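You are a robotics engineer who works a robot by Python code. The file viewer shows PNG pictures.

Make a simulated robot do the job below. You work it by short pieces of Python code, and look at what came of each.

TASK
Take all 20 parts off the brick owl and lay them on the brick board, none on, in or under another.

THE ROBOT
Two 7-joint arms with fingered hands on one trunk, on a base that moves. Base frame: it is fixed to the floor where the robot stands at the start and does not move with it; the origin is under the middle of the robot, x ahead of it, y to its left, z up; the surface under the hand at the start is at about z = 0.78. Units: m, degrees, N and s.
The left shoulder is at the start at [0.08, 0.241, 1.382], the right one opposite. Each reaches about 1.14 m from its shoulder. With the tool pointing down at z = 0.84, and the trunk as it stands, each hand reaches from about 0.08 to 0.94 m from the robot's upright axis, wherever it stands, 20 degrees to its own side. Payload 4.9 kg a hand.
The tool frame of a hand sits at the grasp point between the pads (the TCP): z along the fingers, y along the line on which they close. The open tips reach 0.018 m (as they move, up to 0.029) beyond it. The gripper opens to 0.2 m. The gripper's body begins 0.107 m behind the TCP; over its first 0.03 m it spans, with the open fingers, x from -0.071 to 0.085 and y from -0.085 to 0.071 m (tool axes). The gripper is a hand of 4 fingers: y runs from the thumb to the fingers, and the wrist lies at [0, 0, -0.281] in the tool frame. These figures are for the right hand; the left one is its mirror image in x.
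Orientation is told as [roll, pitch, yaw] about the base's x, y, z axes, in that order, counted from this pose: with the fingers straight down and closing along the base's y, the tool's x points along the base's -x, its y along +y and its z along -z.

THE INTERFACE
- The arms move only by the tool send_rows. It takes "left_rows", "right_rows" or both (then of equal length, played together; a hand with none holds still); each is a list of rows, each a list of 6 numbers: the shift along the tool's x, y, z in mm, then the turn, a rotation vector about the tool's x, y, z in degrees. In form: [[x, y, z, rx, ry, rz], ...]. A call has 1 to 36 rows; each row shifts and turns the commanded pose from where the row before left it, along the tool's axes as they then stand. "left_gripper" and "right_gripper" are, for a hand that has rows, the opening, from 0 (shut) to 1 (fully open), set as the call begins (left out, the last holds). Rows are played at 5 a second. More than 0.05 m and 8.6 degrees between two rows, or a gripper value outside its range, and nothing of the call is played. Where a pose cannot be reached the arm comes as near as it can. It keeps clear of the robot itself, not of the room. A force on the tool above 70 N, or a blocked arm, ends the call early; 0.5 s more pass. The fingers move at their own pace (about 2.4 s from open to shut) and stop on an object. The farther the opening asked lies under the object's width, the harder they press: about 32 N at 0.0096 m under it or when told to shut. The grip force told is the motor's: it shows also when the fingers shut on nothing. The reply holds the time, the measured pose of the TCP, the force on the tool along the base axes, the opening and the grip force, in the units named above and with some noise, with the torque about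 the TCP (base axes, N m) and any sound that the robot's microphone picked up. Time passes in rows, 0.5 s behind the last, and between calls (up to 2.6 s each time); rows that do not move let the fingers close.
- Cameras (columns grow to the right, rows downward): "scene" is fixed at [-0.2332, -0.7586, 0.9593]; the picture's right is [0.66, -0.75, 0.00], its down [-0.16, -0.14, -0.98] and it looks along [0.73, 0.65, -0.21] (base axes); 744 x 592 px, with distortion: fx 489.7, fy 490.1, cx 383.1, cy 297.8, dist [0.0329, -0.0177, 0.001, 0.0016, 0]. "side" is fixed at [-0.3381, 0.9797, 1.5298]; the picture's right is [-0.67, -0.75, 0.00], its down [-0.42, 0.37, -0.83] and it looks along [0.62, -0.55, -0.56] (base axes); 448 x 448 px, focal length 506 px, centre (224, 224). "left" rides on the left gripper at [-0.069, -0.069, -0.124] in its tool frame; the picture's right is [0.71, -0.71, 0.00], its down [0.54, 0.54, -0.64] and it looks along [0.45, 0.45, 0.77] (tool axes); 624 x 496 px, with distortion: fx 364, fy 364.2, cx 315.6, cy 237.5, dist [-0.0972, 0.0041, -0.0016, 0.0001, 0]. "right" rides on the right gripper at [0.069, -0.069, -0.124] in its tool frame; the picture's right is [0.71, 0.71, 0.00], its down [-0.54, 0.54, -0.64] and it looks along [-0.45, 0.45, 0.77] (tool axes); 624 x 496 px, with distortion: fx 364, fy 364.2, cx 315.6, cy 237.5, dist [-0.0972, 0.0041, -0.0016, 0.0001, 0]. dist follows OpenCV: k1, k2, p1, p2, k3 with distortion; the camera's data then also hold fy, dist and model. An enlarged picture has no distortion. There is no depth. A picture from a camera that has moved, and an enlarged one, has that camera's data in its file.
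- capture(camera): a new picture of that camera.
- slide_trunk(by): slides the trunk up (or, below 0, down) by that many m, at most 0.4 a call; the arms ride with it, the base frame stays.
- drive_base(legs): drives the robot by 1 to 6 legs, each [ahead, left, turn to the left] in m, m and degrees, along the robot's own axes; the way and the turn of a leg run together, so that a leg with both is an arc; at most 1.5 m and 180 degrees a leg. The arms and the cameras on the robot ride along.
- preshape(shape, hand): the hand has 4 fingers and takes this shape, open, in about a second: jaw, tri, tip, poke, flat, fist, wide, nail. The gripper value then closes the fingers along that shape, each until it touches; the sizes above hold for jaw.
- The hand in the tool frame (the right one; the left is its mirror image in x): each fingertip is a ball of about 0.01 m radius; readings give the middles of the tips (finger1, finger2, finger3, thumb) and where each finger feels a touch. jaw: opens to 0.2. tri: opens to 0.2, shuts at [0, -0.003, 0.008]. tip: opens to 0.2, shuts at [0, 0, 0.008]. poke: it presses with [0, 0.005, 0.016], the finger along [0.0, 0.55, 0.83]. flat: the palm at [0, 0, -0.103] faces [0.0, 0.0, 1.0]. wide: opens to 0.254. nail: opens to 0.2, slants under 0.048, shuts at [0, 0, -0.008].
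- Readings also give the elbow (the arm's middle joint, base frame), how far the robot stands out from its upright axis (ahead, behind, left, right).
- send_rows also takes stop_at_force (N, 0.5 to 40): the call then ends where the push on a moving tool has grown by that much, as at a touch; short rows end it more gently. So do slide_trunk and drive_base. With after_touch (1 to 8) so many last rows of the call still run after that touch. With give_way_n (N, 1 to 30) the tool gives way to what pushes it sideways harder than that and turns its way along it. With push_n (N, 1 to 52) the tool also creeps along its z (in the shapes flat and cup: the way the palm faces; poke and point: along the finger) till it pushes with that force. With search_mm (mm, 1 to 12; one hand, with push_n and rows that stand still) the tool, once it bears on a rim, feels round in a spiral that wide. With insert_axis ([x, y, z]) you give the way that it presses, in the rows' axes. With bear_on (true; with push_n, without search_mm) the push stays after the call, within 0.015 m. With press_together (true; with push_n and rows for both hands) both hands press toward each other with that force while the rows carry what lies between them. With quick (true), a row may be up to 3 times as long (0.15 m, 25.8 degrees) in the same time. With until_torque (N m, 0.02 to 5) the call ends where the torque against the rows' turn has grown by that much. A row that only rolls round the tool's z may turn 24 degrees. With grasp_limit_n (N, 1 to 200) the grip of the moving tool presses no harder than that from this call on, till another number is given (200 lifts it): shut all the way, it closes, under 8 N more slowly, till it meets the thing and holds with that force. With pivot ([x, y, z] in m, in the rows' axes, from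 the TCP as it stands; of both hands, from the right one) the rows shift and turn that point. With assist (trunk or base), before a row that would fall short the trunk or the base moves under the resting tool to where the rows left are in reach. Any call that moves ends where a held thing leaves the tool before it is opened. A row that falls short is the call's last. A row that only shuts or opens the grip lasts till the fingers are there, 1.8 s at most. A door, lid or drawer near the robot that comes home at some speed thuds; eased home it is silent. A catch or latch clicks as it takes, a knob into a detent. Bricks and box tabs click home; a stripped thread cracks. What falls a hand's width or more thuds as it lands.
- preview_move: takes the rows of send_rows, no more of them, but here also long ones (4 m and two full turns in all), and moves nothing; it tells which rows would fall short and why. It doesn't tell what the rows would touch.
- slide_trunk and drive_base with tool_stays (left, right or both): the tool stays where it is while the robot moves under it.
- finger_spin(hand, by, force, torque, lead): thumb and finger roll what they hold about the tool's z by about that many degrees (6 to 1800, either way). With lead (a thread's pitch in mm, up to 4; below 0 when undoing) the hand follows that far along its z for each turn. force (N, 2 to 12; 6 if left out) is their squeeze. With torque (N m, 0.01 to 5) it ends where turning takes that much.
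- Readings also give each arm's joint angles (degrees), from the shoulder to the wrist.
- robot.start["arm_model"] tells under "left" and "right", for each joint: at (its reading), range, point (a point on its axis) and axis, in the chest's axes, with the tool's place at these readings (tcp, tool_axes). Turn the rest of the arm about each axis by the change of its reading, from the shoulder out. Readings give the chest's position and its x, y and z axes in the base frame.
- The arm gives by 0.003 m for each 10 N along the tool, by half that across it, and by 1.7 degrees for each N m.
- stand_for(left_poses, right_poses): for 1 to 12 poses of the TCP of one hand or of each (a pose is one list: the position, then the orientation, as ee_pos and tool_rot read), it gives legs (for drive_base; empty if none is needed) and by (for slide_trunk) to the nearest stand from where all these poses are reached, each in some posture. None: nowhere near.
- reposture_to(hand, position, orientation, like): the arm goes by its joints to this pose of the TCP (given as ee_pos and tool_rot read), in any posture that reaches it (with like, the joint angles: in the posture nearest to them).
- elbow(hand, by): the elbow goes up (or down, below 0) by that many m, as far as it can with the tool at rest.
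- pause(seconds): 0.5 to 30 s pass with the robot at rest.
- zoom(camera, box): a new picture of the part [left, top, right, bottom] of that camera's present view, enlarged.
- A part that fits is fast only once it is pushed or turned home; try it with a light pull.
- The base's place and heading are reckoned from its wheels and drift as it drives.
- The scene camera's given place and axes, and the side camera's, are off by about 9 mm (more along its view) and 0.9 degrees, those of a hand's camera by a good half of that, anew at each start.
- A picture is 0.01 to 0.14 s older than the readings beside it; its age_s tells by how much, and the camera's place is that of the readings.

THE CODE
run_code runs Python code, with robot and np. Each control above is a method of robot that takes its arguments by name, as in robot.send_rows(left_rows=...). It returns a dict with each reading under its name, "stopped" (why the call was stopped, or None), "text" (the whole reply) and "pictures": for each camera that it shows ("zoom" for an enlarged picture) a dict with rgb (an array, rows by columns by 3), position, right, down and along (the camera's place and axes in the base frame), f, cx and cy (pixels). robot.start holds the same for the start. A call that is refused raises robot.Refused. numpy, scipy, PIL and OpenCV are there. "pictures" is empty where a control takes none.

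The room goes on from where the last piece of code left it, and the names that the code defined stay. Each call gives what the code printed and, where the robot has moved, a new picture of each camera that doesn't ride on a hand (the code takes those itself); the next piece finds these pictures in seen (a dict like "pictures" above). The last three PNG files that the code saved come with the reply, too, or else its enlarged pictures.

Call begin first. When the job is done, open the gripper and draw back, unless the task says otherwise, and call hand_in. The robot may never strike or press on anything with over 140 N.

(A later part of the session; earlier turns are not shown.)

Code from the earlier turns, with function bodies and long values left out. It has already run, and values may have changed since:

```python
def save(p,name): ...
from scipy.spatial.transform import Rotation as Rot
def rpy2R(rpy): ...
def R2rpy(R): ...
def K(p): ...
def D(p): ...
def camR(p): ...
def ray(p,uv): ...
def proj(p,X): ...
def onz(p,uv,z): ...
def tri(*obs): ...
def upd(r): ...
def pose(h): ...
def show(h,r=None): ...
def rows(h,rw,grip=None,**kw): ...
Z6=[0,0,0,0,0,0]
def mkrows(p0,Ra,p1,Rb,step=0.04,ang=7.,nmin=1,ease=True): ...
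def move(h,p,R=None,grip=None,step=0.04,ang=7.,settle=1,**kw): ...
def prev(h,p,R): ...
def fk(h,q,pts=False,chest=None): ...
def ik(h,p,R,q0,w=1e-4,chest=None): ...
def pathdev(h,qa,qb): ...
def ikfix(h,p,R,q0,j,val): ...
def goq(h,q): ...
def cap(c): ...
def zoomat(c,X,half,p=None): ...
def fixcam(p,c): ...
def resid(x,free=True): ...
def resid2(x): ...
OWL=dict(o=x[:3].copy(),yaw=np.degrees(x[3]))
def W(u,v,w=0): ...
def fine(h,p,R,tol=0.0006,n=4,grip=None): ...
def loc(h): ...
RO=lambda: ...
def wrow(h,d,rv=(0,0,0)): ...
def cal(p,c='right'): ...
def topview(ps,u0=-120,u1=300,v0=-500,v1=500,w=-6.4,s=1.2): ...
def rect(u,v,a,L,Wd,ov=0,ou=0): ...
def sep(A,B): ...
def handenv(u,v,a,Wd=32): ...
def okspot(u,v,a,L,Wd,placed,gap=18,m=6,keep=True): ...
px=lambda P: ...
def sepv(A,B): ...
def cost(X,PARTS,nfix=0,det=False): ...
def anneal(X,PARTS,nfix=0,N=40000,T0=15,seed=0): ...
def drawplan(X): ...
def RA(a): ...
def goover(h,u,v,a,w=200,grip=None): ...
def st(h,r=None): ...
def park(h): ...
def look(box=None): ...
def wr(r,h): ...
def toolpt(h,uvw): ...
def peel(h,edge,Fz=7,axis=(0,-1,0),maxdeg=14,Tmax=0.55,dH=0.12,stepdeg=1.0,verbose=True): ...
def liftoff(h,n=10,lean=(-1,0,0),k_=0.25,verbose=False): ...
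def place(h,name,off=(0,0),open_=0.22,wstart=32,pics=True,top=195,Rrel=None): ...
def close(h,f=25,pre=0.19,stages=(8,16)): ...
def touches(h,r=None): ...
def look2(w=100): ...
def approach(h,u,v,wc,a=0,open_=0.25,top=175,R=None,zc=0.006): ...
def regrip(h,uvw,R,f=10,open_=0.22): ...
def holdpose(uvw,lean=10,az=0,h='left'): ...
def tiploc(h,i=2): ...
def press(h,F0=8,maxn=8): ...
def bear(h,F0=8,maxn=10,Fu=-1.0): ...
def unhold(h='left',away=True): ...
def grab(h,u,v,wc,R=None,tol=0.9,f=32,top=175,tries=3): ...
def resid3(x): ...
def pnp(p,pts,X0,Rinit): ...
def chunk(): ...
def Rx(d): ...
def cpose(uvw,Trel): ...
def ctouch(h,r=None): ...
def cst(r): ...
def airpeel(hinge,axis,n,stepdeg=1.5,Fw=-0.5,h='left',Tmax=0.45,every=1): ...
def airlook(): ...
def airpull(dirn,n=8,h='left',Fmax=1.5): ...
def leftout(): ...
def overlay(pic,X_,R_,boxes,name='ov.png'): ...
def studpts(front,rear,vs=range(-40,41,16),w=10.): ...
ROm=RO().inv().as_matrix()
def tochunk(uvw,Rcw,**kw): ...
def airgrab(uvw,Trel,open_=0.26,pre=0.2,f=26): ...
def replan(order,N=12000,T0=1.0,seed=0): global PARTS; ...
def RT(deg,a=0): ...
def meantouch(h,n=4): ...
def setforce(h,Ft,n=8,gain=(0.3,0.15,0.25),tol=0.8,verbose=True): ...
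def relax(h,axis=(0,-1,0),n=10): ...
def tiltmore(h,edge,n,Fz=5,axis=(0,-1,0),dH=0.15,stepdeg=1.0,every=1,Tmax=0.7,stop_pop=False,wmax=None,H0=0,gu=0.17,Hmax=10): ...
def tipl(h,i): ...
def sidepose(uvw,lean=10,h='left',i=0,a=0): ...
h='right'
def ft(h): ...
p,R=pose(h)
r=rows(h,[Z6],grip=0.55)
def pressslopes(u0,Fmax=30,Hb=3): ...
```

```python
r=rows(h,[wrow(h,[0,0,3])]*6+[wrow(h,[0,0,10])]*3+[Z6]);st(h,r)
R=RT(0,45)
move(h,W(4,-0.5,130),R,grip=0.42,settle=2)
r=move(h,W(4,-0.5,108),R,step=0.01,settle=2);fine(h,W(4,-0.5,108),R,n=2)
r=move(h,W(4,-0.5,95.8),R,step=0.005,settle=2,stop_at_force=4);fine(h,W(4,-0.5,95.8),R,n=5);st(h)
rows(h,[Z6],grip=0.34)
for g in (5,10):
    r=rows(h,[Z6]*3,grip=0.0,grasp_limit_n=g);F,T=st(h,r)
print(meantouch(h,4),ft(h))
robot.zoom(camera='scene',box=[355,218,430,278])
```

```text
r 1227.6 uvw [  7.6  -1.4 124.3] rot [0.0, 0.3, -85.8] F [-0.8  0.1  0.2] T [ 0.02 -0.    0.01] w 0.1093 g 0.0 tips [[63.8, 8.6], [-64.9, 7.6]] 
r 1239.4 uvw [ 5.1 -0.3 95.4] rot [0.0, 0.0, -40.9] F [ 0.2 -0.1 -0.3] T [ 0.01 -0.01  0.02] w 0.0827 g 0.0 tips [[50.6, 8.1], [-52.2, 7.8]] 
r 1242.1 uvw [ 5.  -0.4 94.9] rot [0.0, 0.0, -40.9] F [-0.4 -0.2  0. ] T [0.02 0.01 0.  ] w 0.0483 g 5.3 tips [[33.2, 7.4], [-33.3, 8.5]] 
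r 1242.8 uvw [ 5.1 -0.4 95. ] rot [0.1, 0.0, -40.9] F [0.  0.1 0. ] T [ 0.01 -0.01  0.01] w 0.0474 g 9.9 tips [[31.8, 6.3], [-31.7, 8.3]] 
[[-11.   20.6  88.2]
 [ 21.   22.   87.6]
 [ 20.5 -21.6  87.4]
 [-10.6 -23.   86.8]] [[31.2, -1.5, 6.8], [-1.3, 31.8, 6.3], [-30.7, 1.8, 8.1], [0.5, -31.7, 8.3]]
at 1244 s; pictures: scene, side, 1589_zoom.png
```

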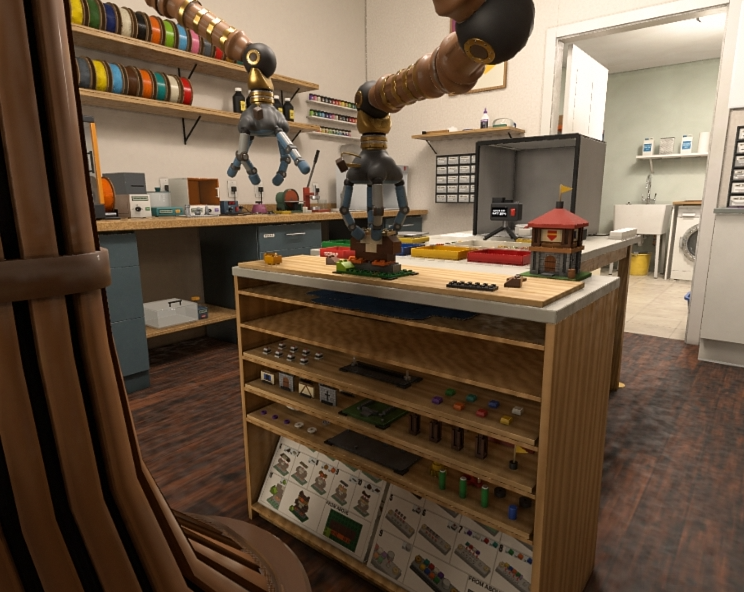

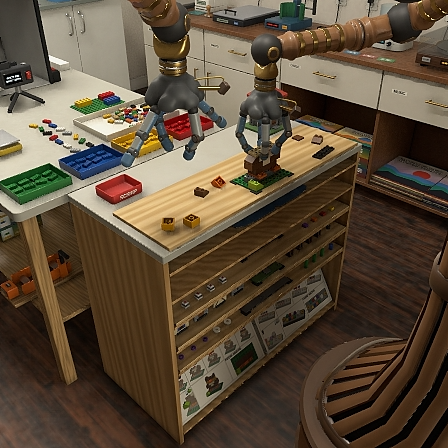

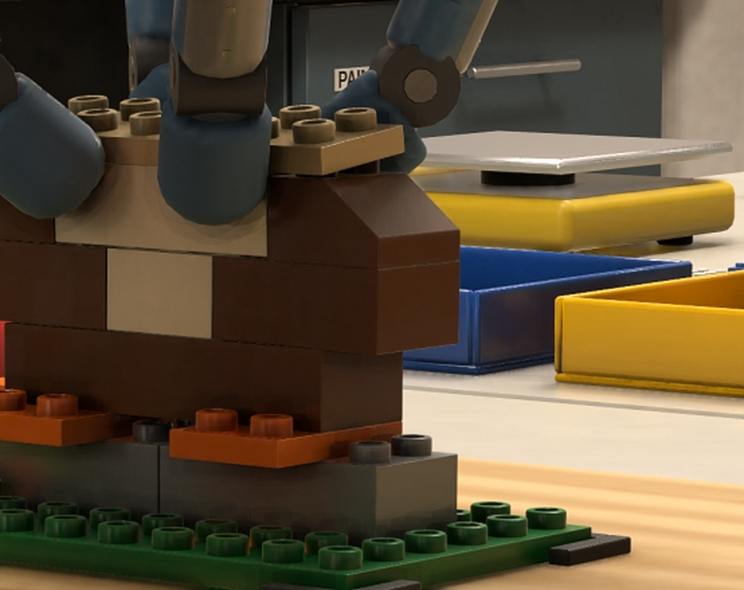

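```python
rows(h,[Z6],grip=0.36)
r=rows(h,[wrow(h,[0,0,1.8]),Z6,Z6]);st(h,r)
if loc(h)[2]<96.2: r=rows(h,[wrow(h,[0,0,0.8]),Z6,Z6]);st(h,r)
for g in (5,10):
    r=rows(h,[Z6]*3,grip=0.0,grasp_limit_n=g);F,T=st(h,r)
t=meantouch(h,3);print(t,ft(h))
if 88.2<t[:,2].mean()<90.3:
    for g in (18,25,32):
        r=rows(h,[Z6]*2,grip=0.0,grasp_limit_n=g);F,T=st(h,r);print('   ',touches(h,r))
    print(tiltmore(h,(-11.5,0,86),8,Fz=1.5,dH=0.09,Hmax=8,H0=0.3,gu=0.25,Tmax=0.9))
robot.zoom(camera='scene',box=[355,218,430,278]);robot.zoom(camera='side',box=[228,140,288,200])
```

```text
r 1246.7 uvw [ 4.8 -1.3 97.3] rot [0.1, 0.0, -40.9] F [ 0.3 -0.1  0. ] T [-0.02  0.    0.  ] w 0.073 g 0.1 tips [[45.8, 7.9], [-45.7, 7.9]] 
r 1248.6 uvw [ 4.8 -1.4 97. ] rot [0.1, 0.0, -41.2] F [-0.2 -0.4  0. ] T [-0.03  0.   -0.06] w 0.0479 g 5.3 tips [[32.0, 9.0], [-34.6, 7.9]] 
r 1249.5 uvw [ 4.9 -1.4 96.8] rot [0.1, -0.1, -41.2] F [-0.3 -0.4 -0. ] T [-0.03 -0.01 -0.05] w 0.0479 g 10.7 tips [[32.5, 7.1], [-33.1, 7.1]] 
[[-11.6  21.   91.1]
 [ 20.4  19.9  89.7]
 [ 20.4 -21.1  90.1]
 [-10.3 -24.   90.1]] [[31.3, -0.3, 7.2], [-0.7, 32.5, 7.1], [-30.4, 1.7, 6.5], [0.6, -33.1, 7.1]]
r 1251.1 uvw [ 4.9 -1.4 96.9] rot [0.1, 0.1, -41.1] F [-0.1 -0.7 -0.1] T [-0.06  0.03 -0.05] w 0.0478 g 18.0 tips [[30.1, 5.5], [-30.8, 6.8]] 
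    [[-10.2, 21.1, 91.2], [20.4, 17.8, 89.8], [21.1, -20.2, 90.4], [-10.6, -23.8, 90.5]]
r 1252.0 uvw [ 4.9 -1.5 96.9] rot [0.1, 0.0, -41.1] F [-0.1 -1.   0. ] T [-0.04  0.01 -0.14] w 0.0472 g 24.8 tips [[29.0, 5.3], [-29.4, 6.0]] 
    [[-10.6, 16.5, 91.6], [20.6, 16.0, 90.7], [22.1, -18.6, 91.8], [-10.5, -22.5, 90.2]]
r 1252.7 uvw [ 4.8 -1.4 96.8] rot [0.1, 0.1, -41.1] F [-0.1 -0.8  0. ] T [-0.07  0.03 -0.13] w 0.0473 g 32.1 tips [[28.4, 5.8], [-29.0, 5.3]] 
    [[-10.5, 16.0, 91.9], [21.4, 15.4, 90.9], [21.5, -18.3, 90.7], [-10.0, -21.0, 90.5]]
r 1254.7 uvw [ 3.4 -0.3 95.7] rot [0.5, -0.6, -40.9] F [-0.7 -0.7 -0.2] T [-0.04  0.05 -0.1 ] w 0.0473 g 32.0 tips [[28.4, 5.8], [-29.0, 5.3]] 
      [[-11.3, 18.5, 90.1], [20.4, 16.6, 90.8], [20.8, -16.2, 90.2], [-11.0, -21.4, 89.7]]
r 1255.8 uvw [ 3.6 -0.1 95.6] rot [1.3, -1.0, -41.0] F [-2.5 -0.2  0.3] T [-0.02  0.13 -0.17] w 0.0473 g 32.4 tips [[28.7, 5.7], [-29.0, 5.3]] 
      [[-10.8, 18.9, 89.4], [20.3, 17.7, 90.0], [20.7, -16.7, 90.5], [-10.5, -21.1, 88.6]]
r 1256.9 uvw [ 3.8 -0.5 95.4] rot [1.7, -1.8, -41.3] F [-2.8  0.6  0. ] T [ 0.05  0.24 -0.07] w 0.0473 g 32.1 tips [[29.0, 6.4], [-29.0, 5.3]] 
      [[-10.7, 18.1, 88.0], [20.4, 16.7, 89.8], [21.3, -17.1, 90.4], [-11.1, -20.5, 89.0]]
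r 1258.0 uvw [ 3.3 -0.1 95.2] rot [2.2, -2.5, -41.0] F [-2.4  0.3 -0. ] T [ 0.05  0.3  -0.09] w 0.0473 g 32.2 tips [[29.0, 6.4], [-29.0, 5.3]] 
      [[-11.0, 19.0, 86.7], [20.0, 17.6, 89.7], [20.2, -16.9, 90.5], [-11.1, -20.5, 88.0]]
r 1259.1 uvw [ 3.2 -0.2 94.8] rot [3.2, -3.2, -41.2] F [-3.4 -0.8  0.2] T [ 0.05  0.35 -0.07] w 0.0473 g 31.8 tips [[29.0, 6.4], [-29.0, 5.3]] 
      [[-11.0, 19.3, 86.2], [20.5, 18.3, 89.7], [21.7, -17.8, 89.9], [-10.9, -21.4, 87.7]]
r 1260.2 uvw [ 3.  -0.3 94.9] rot [3.6, -3.7, -41.4] F [-4.1  0.1 -0.1] T [ 0.09  0.41 -0.05] w 0.0472 g 31.5 tips [[29.0, 6.4], [-29.0, 5.3]] 
      [[-11.8, 19.4, 84.9], [19.7, 17.3, 90.3], [20.5, -16.6, 90.6], [-11.5, -20.9, 88.1]]
r 1261.3 uvw [ 4.2  0.1 96.6] rot [5.0, -5.1, -41.2] F [-1.9 -1.2  1.3] T [0.06 0.09 0.01] w 0.0467 g 32.4 tips [[29.0, 6.4], [-27.8, 5.3]] 
      [[-8.4, 20.6, 82.7], [22.2, 19.9, 85.6], [22.2, -17.0, 85.0], [-8.5, -20.2, 90.9]]
r 1262.4 uvw [ 3.8 -0.1 96.6] rot [5.6, -5.5, -40.9] F [-1.5  0.1  0.2] T [0.1  0.1  0.08] w 0.0463 g 32.1 tips [[29.1, 6.8], [-27.8, 5.3]] 
      [[-8.9, 20.0, 81.6], [21.5, 20.5, 86.3], [23.3, -16.6, 85.0], [-10.0, -20.0, 91.2]]
end
at 1262 s; pictures: scene, side, 1610_zoom.png, 1611_zoom.png
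```

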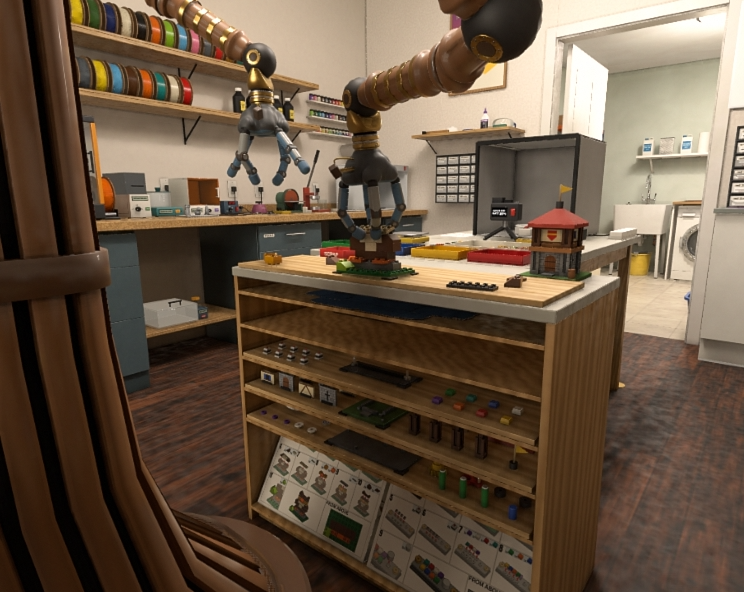

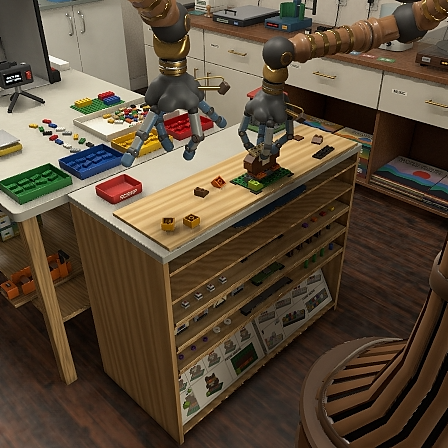

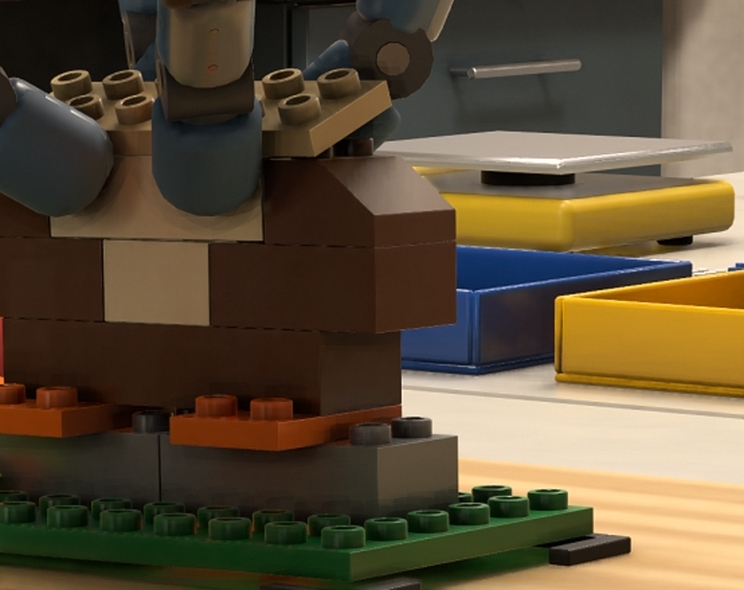

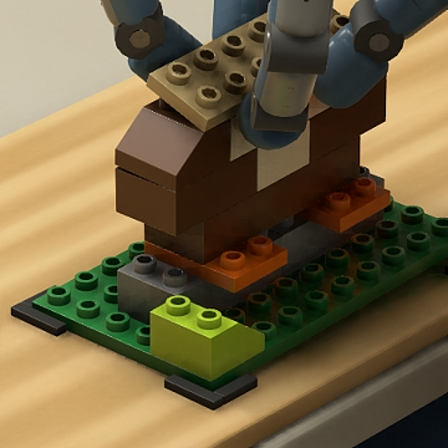

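```python
r=rows(h,[Z6,Z6]);F,T=st(h,r)
for k in range(8):
    if F[2]>3.5: break
    d=[np.clip(F[0]*0.15,-.6,.6)-0.15,np.clip(F[1]*0.15,-.6,.6),-1.2]
    r=rows(h,[wrow(h,d),Z6,Z6]);F,T=st(h,r);print('    ',touches(h,r))
robot.zoom(camera='scene',box=[350,218,430,282]);robot.zoom(camera='side',box=[225,135,295,205]);zoomat('right',W(0,0,60),220)
```

```text
r 1263.3 uvw [ 4.  -0.2 96.6] rot [5.6, -5.5, -40.9] F [-1.2  0.7  0. ] T [0.11 0.08 0.12] w 0.0464 g 31.9 tips [[29.1, 6.8], [-27.8, 5.3]] 
r 1264.4 uvw [ 3.8 -2.9 95.9] rot [5.7, -5.8, -41.2] F [-1.1 -0.2  1.2] T [ 0.02 -0.17 -0.2 ] w 0.0458 g 31.9 tips [[24.0, 4.2], [-24.7, 3.1]] 
     [[-8.5, 6.1, 83.8], [23.3, 7.5, 85.6], [23.9, -11.1, 86.1], [-7.4, -21.8, 86.9]]
r 1265.3 uvw [ 5.  -1.8 95.5] rot [6.0, -6.2, -41.6] F [ 2.5 -3.5  3.8] T [ 0.   -0.24 -0.26] w 0.0453 g 32.0 tips [[21.8, 2.3], [-24.5, 2.9]] 
     [[-6.7, 4.5, 84.8], [24.2, 7.7, 85.8], [25.5, -7.5, 86.1], [-6.2, -19.5, 87.4]]
at 1265 s; pictures: scene, side, 1616_zoom.png, 1617_zoom.png, 1619_zoom.png
```

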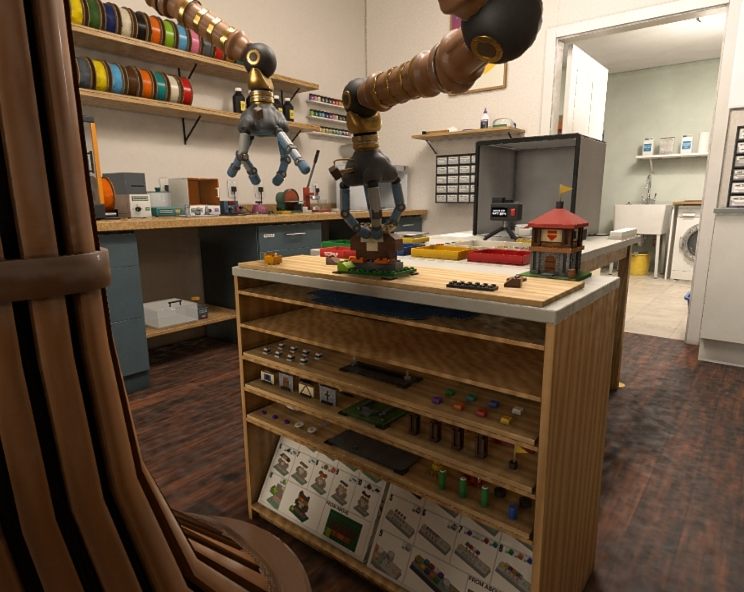

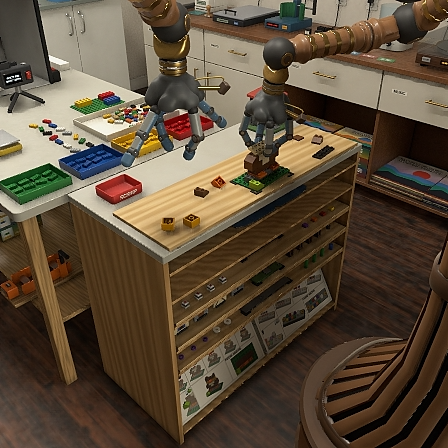

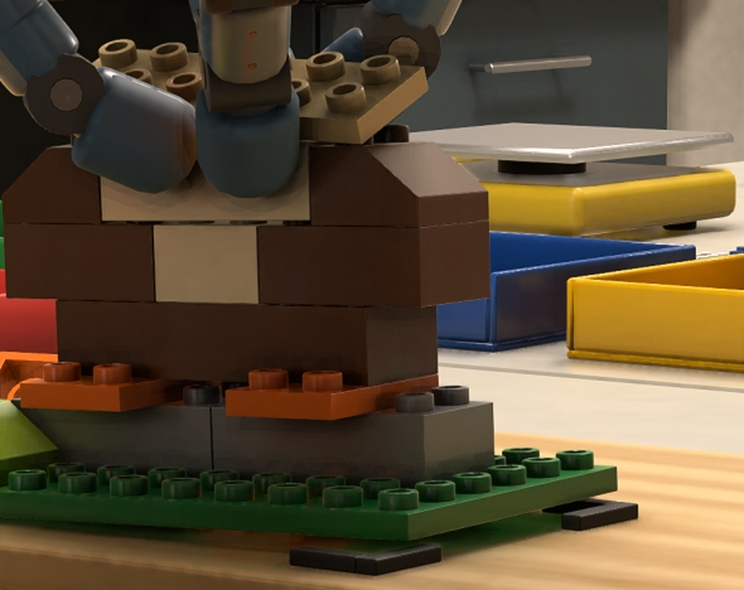

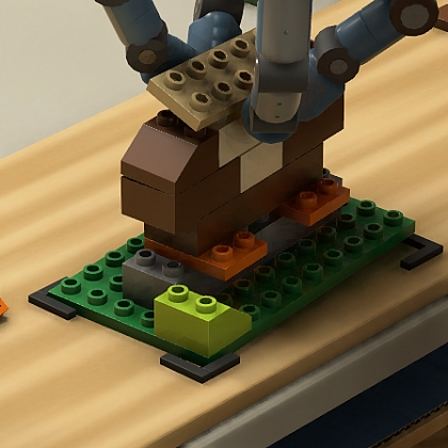

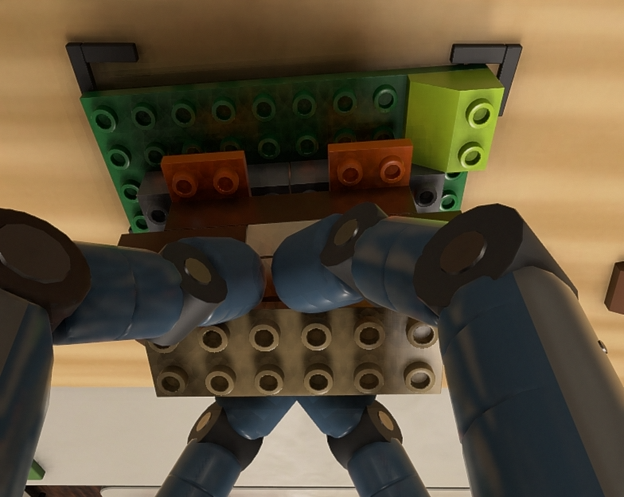

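```python
z=zoomat('right',W(0,0,60),220)
pts=[((105,116),(-40,-72,3.6)),((143,114),(-40,-56,3.6)),((183,112),(-40,-40,3.6)),((223,109),(-40,-24,3.6)),((263,107),(-40,-8,3.6)),((303,104),(-40,8,3.6)),((344,101),(-40,24,3.6)),((385,97),(-40,40,3.6)),
((184,186),(-24,-40,29.2)),((226,183),(-24,-24,29.2)),((350,174),(-24,24,29.2)),((392,170),(-24,40,29.2)),((480,113),(-40,72,22.8)),((472,155),(-24,72,22.8)),((156,214),(-8,-56,22.8)),((427,196),(-8,56,22.8)),((118,157),(-24,-72,3.6))]
Xo,Ro=pnp(cal(z),pts,W(3,0,3),ROm() if callable(ROm) else ROm)
Rm=ROm() if callable(ROm) else ROm
print(RO().apply(Xo-OWL['o'])*1000, Rot.from_matrix(Rm.T@Ro).as_rotvec(degrees=True))
for c in[(-48,-80),(-48,80),(48,80),(48,-80)]: print(c,(RO().apply(Xo+Ro@np.array([c[0],c[1],-6.4])/1000-OWL['o'])*1000).round(1))
overlay(cal(z),Xo,Ro,[(-48,48,-80,80,-6.4,0),(-16,16,-64,64,44.8,64)])
```

```text
rms 1.05
[ 7.0727 -3.3475  3.4875] [-1.871   1.3844  3.5305]
(-48, -80) [-36.  -86.3   0.9]
(-48, 80) [-45.9  73.3  -4.3]
(48, 80) [49.9 79.2 -6.7]
(48, -80) [ 59.8 -80.4  -1.6]
at 1265 s; pictures: ov.png
```

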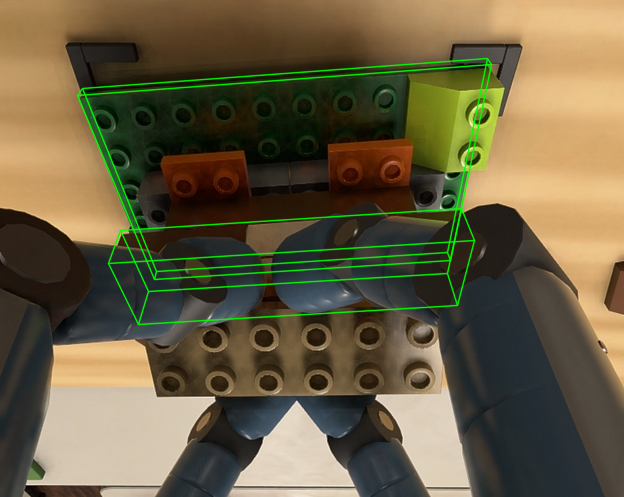

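```python
r=rows(h,[wrow(h,[0,0,0.7]),Z6,Z6]);st(h,r)
r=rows(h,[wrow(h,[0,0,0],[0,0,-0.85])]*4+[Z6,Z6],pivot=toolpt(h,(50,79,-6.4)));st(h,r);print(touches(h,r))
z=zoomat('right',W(0,0,60),220)
robot.zoom(camera='scene',box=[350,218,430,282]);robot.zoom(camera='side',box=[225,135,295,205])
```

```text
r 1266.0 uvw [ 4.9 -1.7 95.5] rot [5.9, -6.2, -41.7] F [ 3.1 -4.3  4.3] T [ 0.04 -0.22 -0.26] w 0.0453 g 31.7 tips [[21.8, 2.3], [-24.5, 2.9]] 
r 1267.3 uvw [ 1.6 -0.5 96. ] rot [6.1, -6.2, -44.8] F [ 4.3 -2.8  2.2] T [ 0.04 -0.2  -0.22] w 0.0443 g 31.9 tips [[21.8, 2.3], [-22.7, 2.6]] 
[[-10.2, 5.4, 82.5], [20.9, 7.3, 87.0], [22.5, -7.3, 87.2], [-8.6, -17.8, 84.8]]
at 1267 s; pictures: scene, side, 1626_zoom.png, 1627_zoom.png, 1628_zoom.png
```

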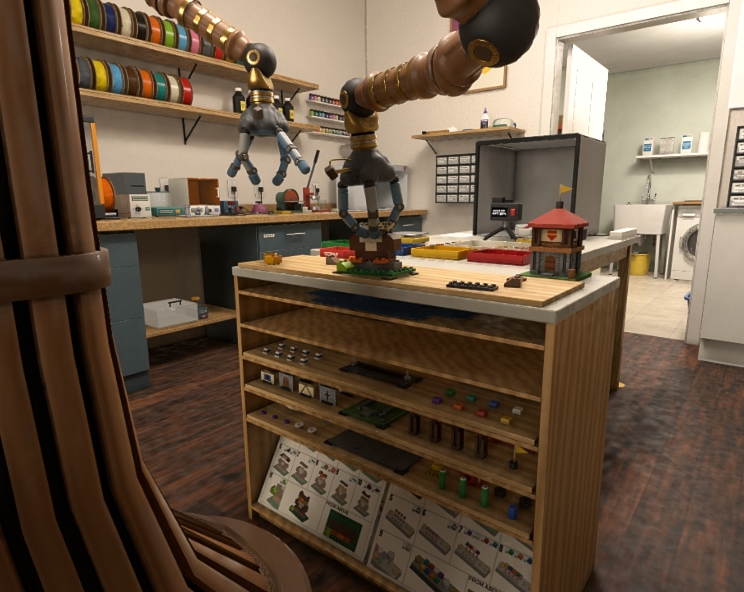

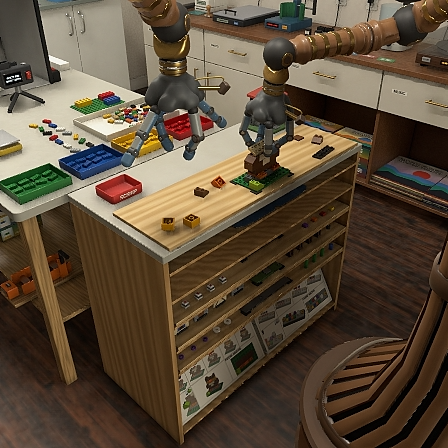

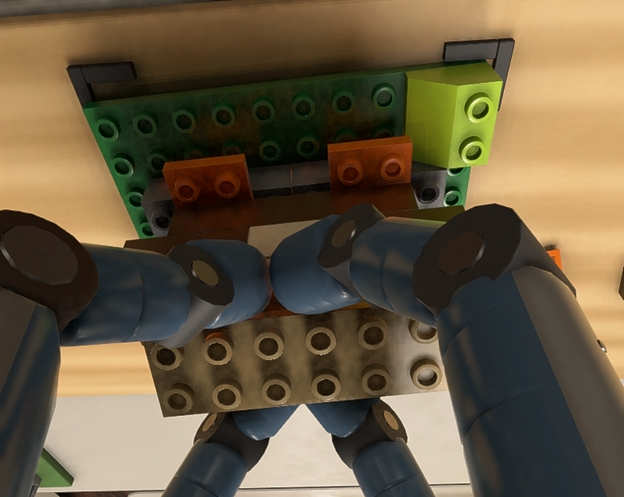

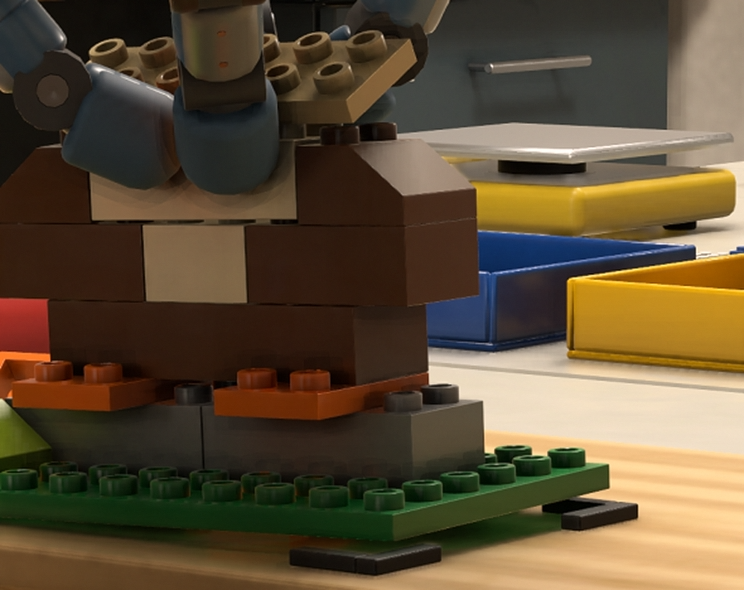

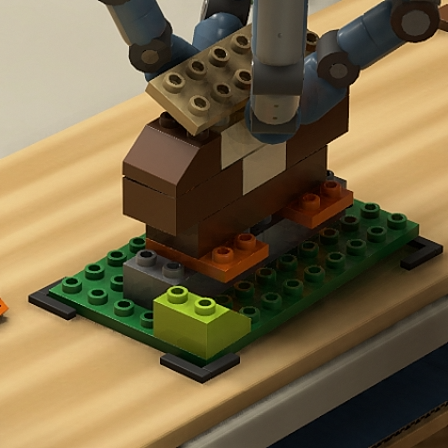

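```python
pts=[((106,129),(-40,-72,3.6)),((144,124),(-40,-56,3.6)),((183,120),(-40,-40,3.6)),((223,115),(-40,-24,3.6)),((262,111),(-40,-8,3.6)),((302,106),(-40,8,3.6)),((343,101),(-40,24,3.6)),((383,96),(-40,40,3.6)),
((186,190),(-24,-40,29.2)),((227,185),(-24,-24,29.2)),((351,173),(-24,24,29.2)),((393,168),(-24,40,29.2)),((479,108),(-40,72,22.8)),((472,150),(-24,72,22.8)),((160,219),(-8,-56,22.8)),((428,193),(-8,56,22.8)),((121,166),(-24,-72,3.6))]
Xo,Ro=pnp(cal(z),pts,W(3,0,3),Rm)
print(RO().apply(Xo-OWL['o'])*1000, Rot.from_matrix(Rm.T@Ro).as_rotvec(degrees=True))
for c in[(-48,-80),(-48,80),(48,80),(48,-80)]: print(c,(RO().apply(Xo+Ro@np.array([c[0],c[1],-6.4])/1000-OWL['o'])*1000).round(1))
# the stops' inner corners, on top of the stops
for px_ in[(82,80),(502,52)]: print(RO().apply(onz(cal(z),px_,W(0,0,-3.4)[2])-OWL['o'])*1000)
```

```text
rms 0.62
[ 4.2839 -3.248   3.8591] [-2.7265 -0.2582  2.2079]
(-48, -80) [-40.6 -85.3   1.1]
(-48, 80) [-46.7  74.4  -6.5]
(48, 80) [49.2 78.2 -6.2]
(48, -80) [ 55.4 -81.5   1.5]
[-46.5551 -84.9116  -3.4   ]
[-47.9536  80.6476  -3.4   ]
at 1267 s; pictures: none, as the robot has not moved
```

```python
r=rows(h,[wrow(h,[0.3,0.2,0],[0,0,-0.8])]*3+[Z6,Z6],pivot=toolpt(h,(49,78,-6.4)));st(h,r);print(touches(h,r))
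r=rows(h,[wrow(h,[0,0.2,0.1],[0.7,0,0])]*4+[Z6,Z6],pivot=toolpt(h,(0,78,-6.4)));st(h,r);print(touches(h,r))
z=zoomat('right',W(0,0,60),220)
robot.zoom(camera='scene',box=[350,218,430,282]);robot.zoom(camera='side',box=[225,135,295,205])
```

```text
r 1268.4 uvw [-0.7  1.4 96.5] rot [6.1, -6.5, -47.8] F [ 6.3 -6.5  5.9] T [-0.07 -0.27 -0.17] w 0.0438 g 31.8 tips [[21.8, 2.3], [-22.2, 3.1]] 
[[-12.9, 5.7, 83.9], [18.8, 7.9, 87.1], [20.0, -5.7, 87.0], [-12.4, -14.2, 85.4]]
r 1269.7 uvw [-1.6 -1.3 94.3] rot [7.8, -4.1, -48.1] F [ 3.5 -4.3  8.2] T [-0.17 -0.23 -0.28] w 0.0439 g 32.3 tips [[21.8, 2.3], [-22.2, 3.1]] 
[[-13.1, 1.5, 82.4], [18.3, 6.0, 86.0], [19.3, -9.0, 86.2], [-13.1, -16.6, 82.2]]
at 1270 s; pictures: scene, side, 1633_zoom.png, 1634_zoom.png, 1635_zoom.png
```

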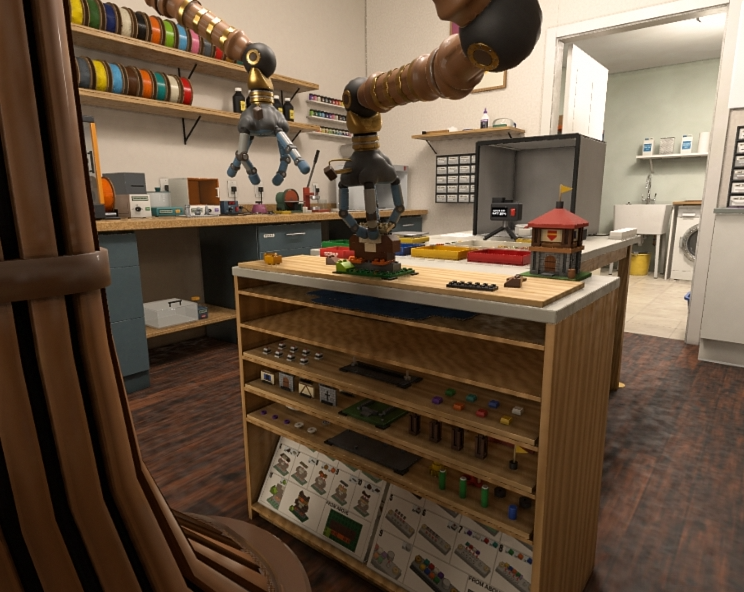

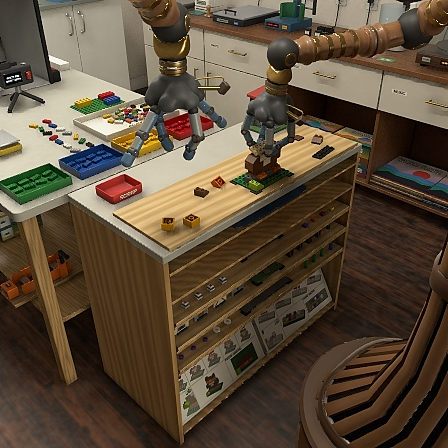

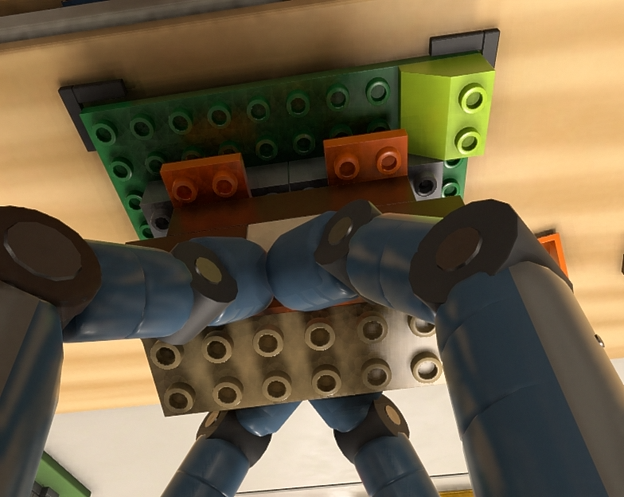

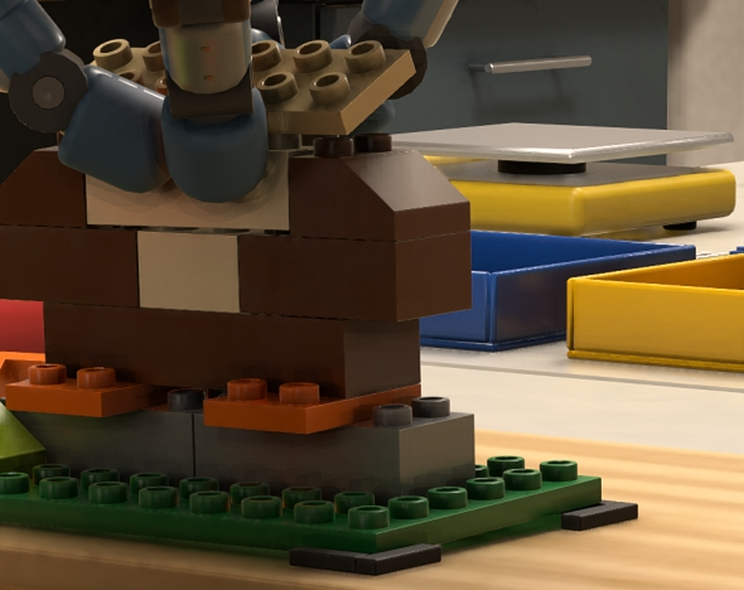

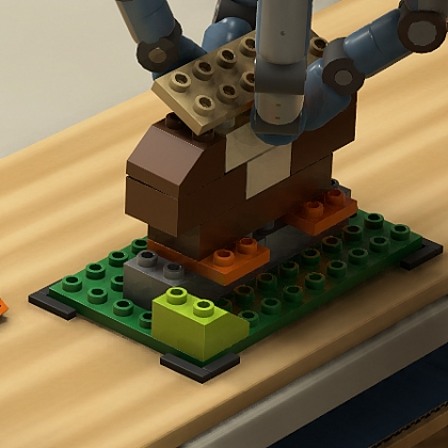

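```python
setforce(h,np.array([1.,-1,3.5]),n=3,gain=(0.15,0.1,0.25),verbose=False);st(h)
for g in (0.22,0.25):
    r=rows(h,[Z6]*2,grip=g);st(h,r);print(touches(h,r),ft(h))
    robot.zoom(camera='scene',box=[350,218,430,282])
robot.zoom(camera='side',box=[225,135,295,205])
```

```text
r 1272.3 uvw [-2.  -1.8 94.3] rot [7.7, -3.9, -48.0] F [ 2.3 -1.5  3.4] T [-0.03 -0.2  -0.32] w 0.0439 g 32.2 tips [[21.8, 2.3], [-22.2, 3.1]] 
r 1273.6 uvw [-1.2 -1.2 94.7] rot [7.6, -3.9, -48.0] F [ 0.5 -0.3  0.8] T [ 0.03 -0.01  0.05] w 0.0449 g 0.0 tips [[33.0, 9.6], [-34.2, 8.6]] 
[[-16.5, 28.8, 83.4], [17.2, -24.8, 87.2]] [[36.9, -3.4, 10.1], [-1.0, 33.0, 9.6], [-35.2, 5.1, 8.9], [-0.1, -34.2, 8.6]]
r 1274.7 uvw [-1.6 -1.9 94.9] rot [7.7, -4.1, -47.7] F [ 1.   0.1 -0.1] T [-0.07 -0.02  0.25] w 0.0513 g 0.1 tips [[35.4, 8.1], [-35.2, 7.7]] 
[[-16.0, 27.7, 84.2], [13.5, -32.6, 88.3]] [[36.6, -1.3, 8.0], [0.4, 35.4, 8.1], [-38.6, -2.2, 8.8], [-0.3, -35.2, 7.7]]
at 1275 s; pictures: scene, side, 1642_zoom.png, 1644_zoom.png, 1645_zoom.png
```

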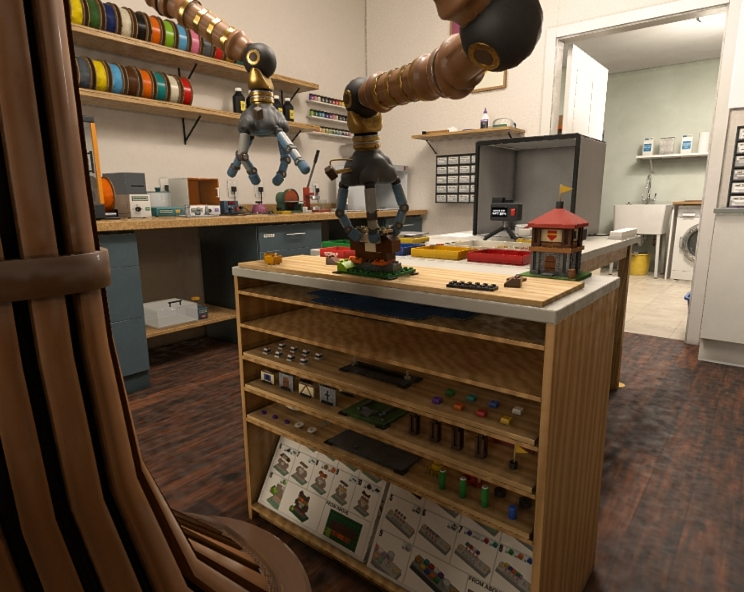

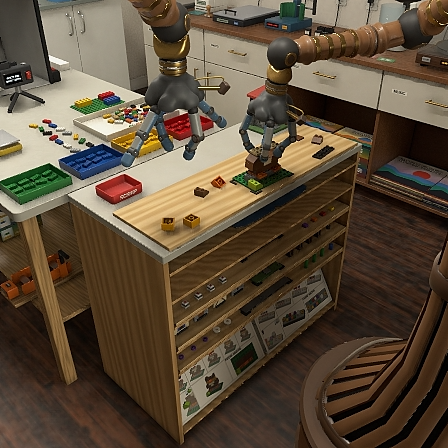

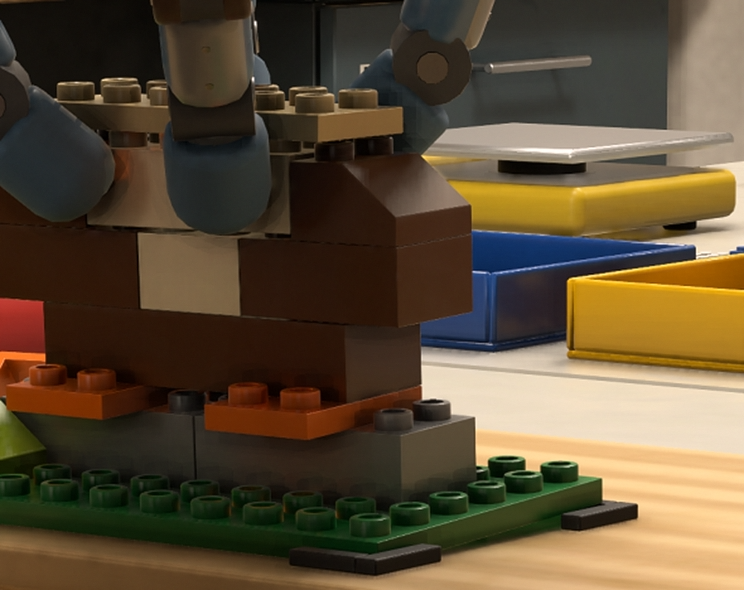

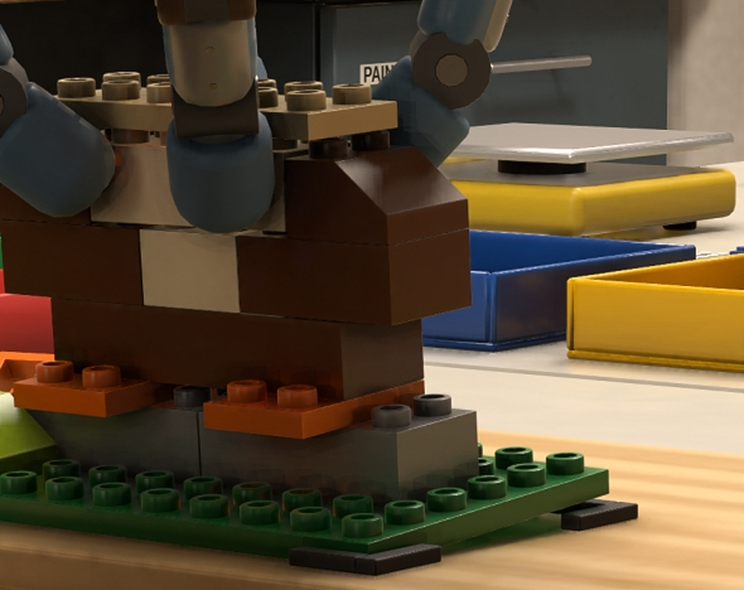

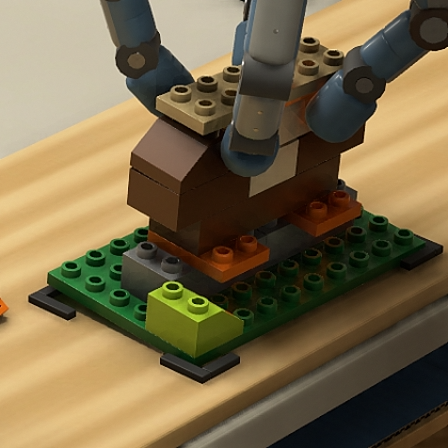

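```python
r=rows(h,[wrow(h,[0.6,0,-0.3],[0,0,1.3])]*4+[Z6,Z6]);st(h,r);print(touches(h,r))
robot.zoom(camera='scene',box=[350,218,430,282])
r=rows(h,[Z6]*2,grip=0.29);st(h,r);print(touches(h,r))
r=rows(h,[Z6]*2,grip=0.40);st(h,r);print(touches(h,r))
robot.zoom(camera='scene',box=[350,218,430,282]);robot.zoom(camera='side',box=[225,135,295,205])
```

```text
r 1276.4 uvw [-1.1 -1.5 93.3] rot [7.2, -3.5, -42.0] F [ 0.4 -1.1  0.6] T [ 0.08  0.01 -0.02] w 0.0496 g 0.0 tips [[35.4, 8.1], [-35.2, 7.7]] 
[[-15.7, 24.6, 82.6], [15.6, 23.1, 87.9], [14.5, -24.7, 87.7], [-16.8, -25.8, 81.2]]
r 1277.5 uvw [-1.2 -1.4 93.3] rot [7.2, -3.7, -41.9] F [ 0.4 -0.1 -0. ] T [-0.01  0.01  0.02] w 0.0574 g 0.1 tips [[39.3, 9.8], [-38.4, 8.6]] 
[[19.0, 26.8, 88.6]]
r 1278.5 uvw [-1.2 -1.4 93.2] rot [7.2, -3.7, -41.9] F [-0.  -0.1  0.1] T [-0.   -0.03 -0.02] w 0.0787 g 0.0 tips [[49.7, 7.3], [-49.4, 7.9]] 
None
at 1279 s; pictures: scene, side, 1648_zoom.png, 1651_zoom.png, 1652_zoom.png
```

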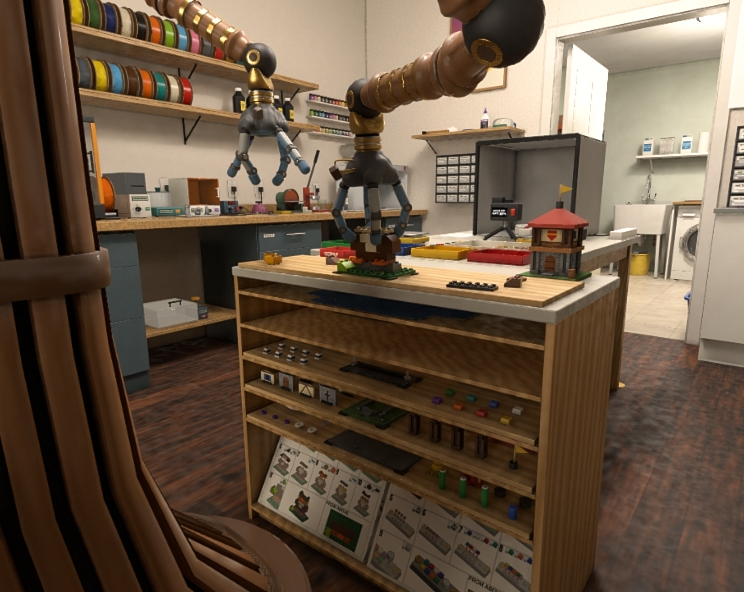

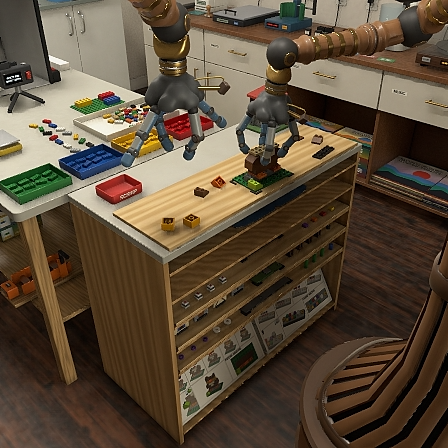

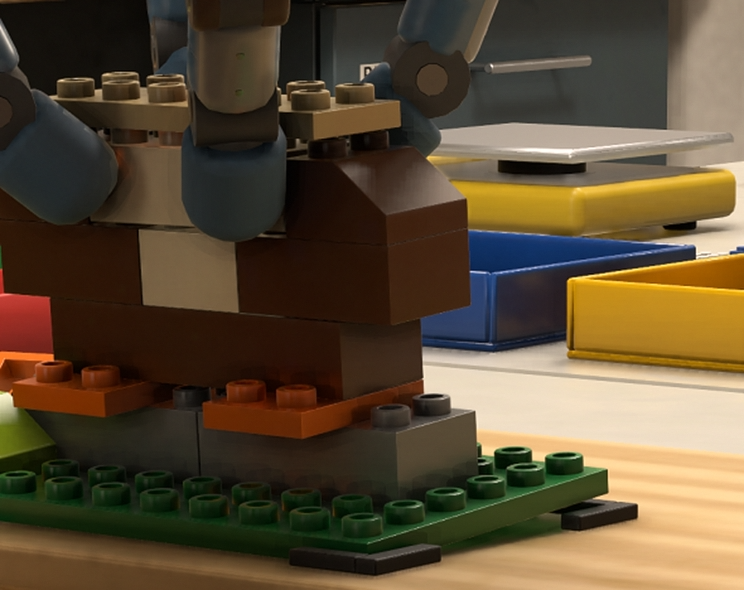

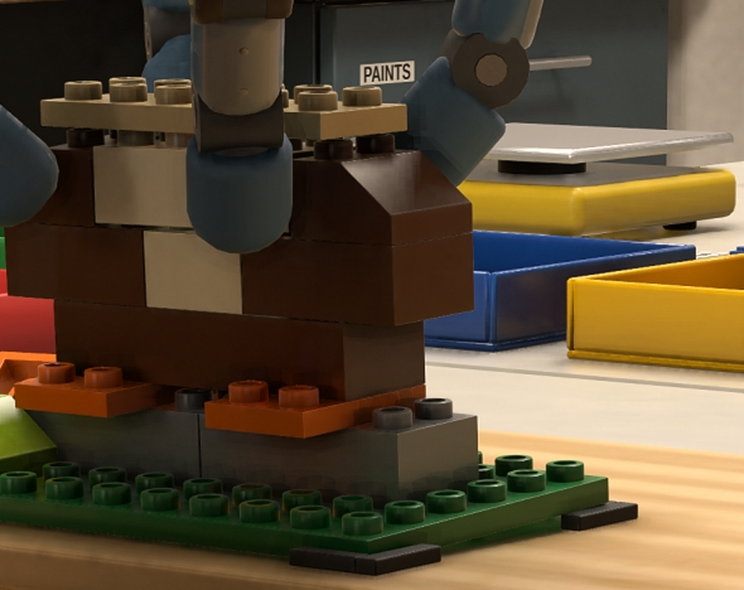

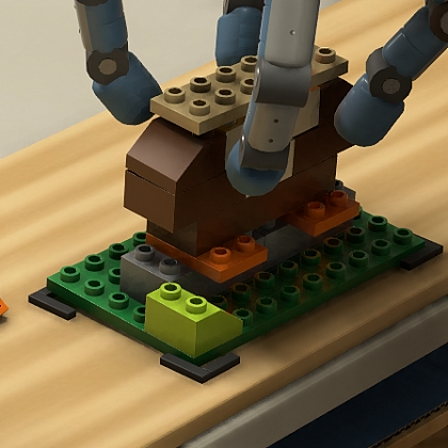

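```python
r=rows(h,[wrow(h,[-1,0,12])]*4+[wrow(h,[0,0,22])]*2+[Z6]);st(h,r)
move(h,W(10,0,190),RA(0),settle=1)
upd(robot.preshape(shape='tip',hand='right'));r=rows(h,[Z6],grip=0.3)
move(h,W(25,10,175),RA(45),settle=3)
z=zoomat('right',W(0,0,40),190)
robot.zoom(camera='scene',box=[350,218,430,282]);robot.zoom(camera='side',box=[225,135,295,205])
```

```text
r 1280.1 uvw [ -6.2  -0.2 184.1] rot [7.3, -3.7, -41.9] F [-0.5 -0.2  0.1] T [-0.01  0.01 -0.01] w 0.0787 g 0.0 tips [[49.7, 7.3], [-49.4, 7.9]]
at 1290 s; pictures: scene, side, 1660_zoom.png, 1661_zoom.png, 1662_zoom.png
```

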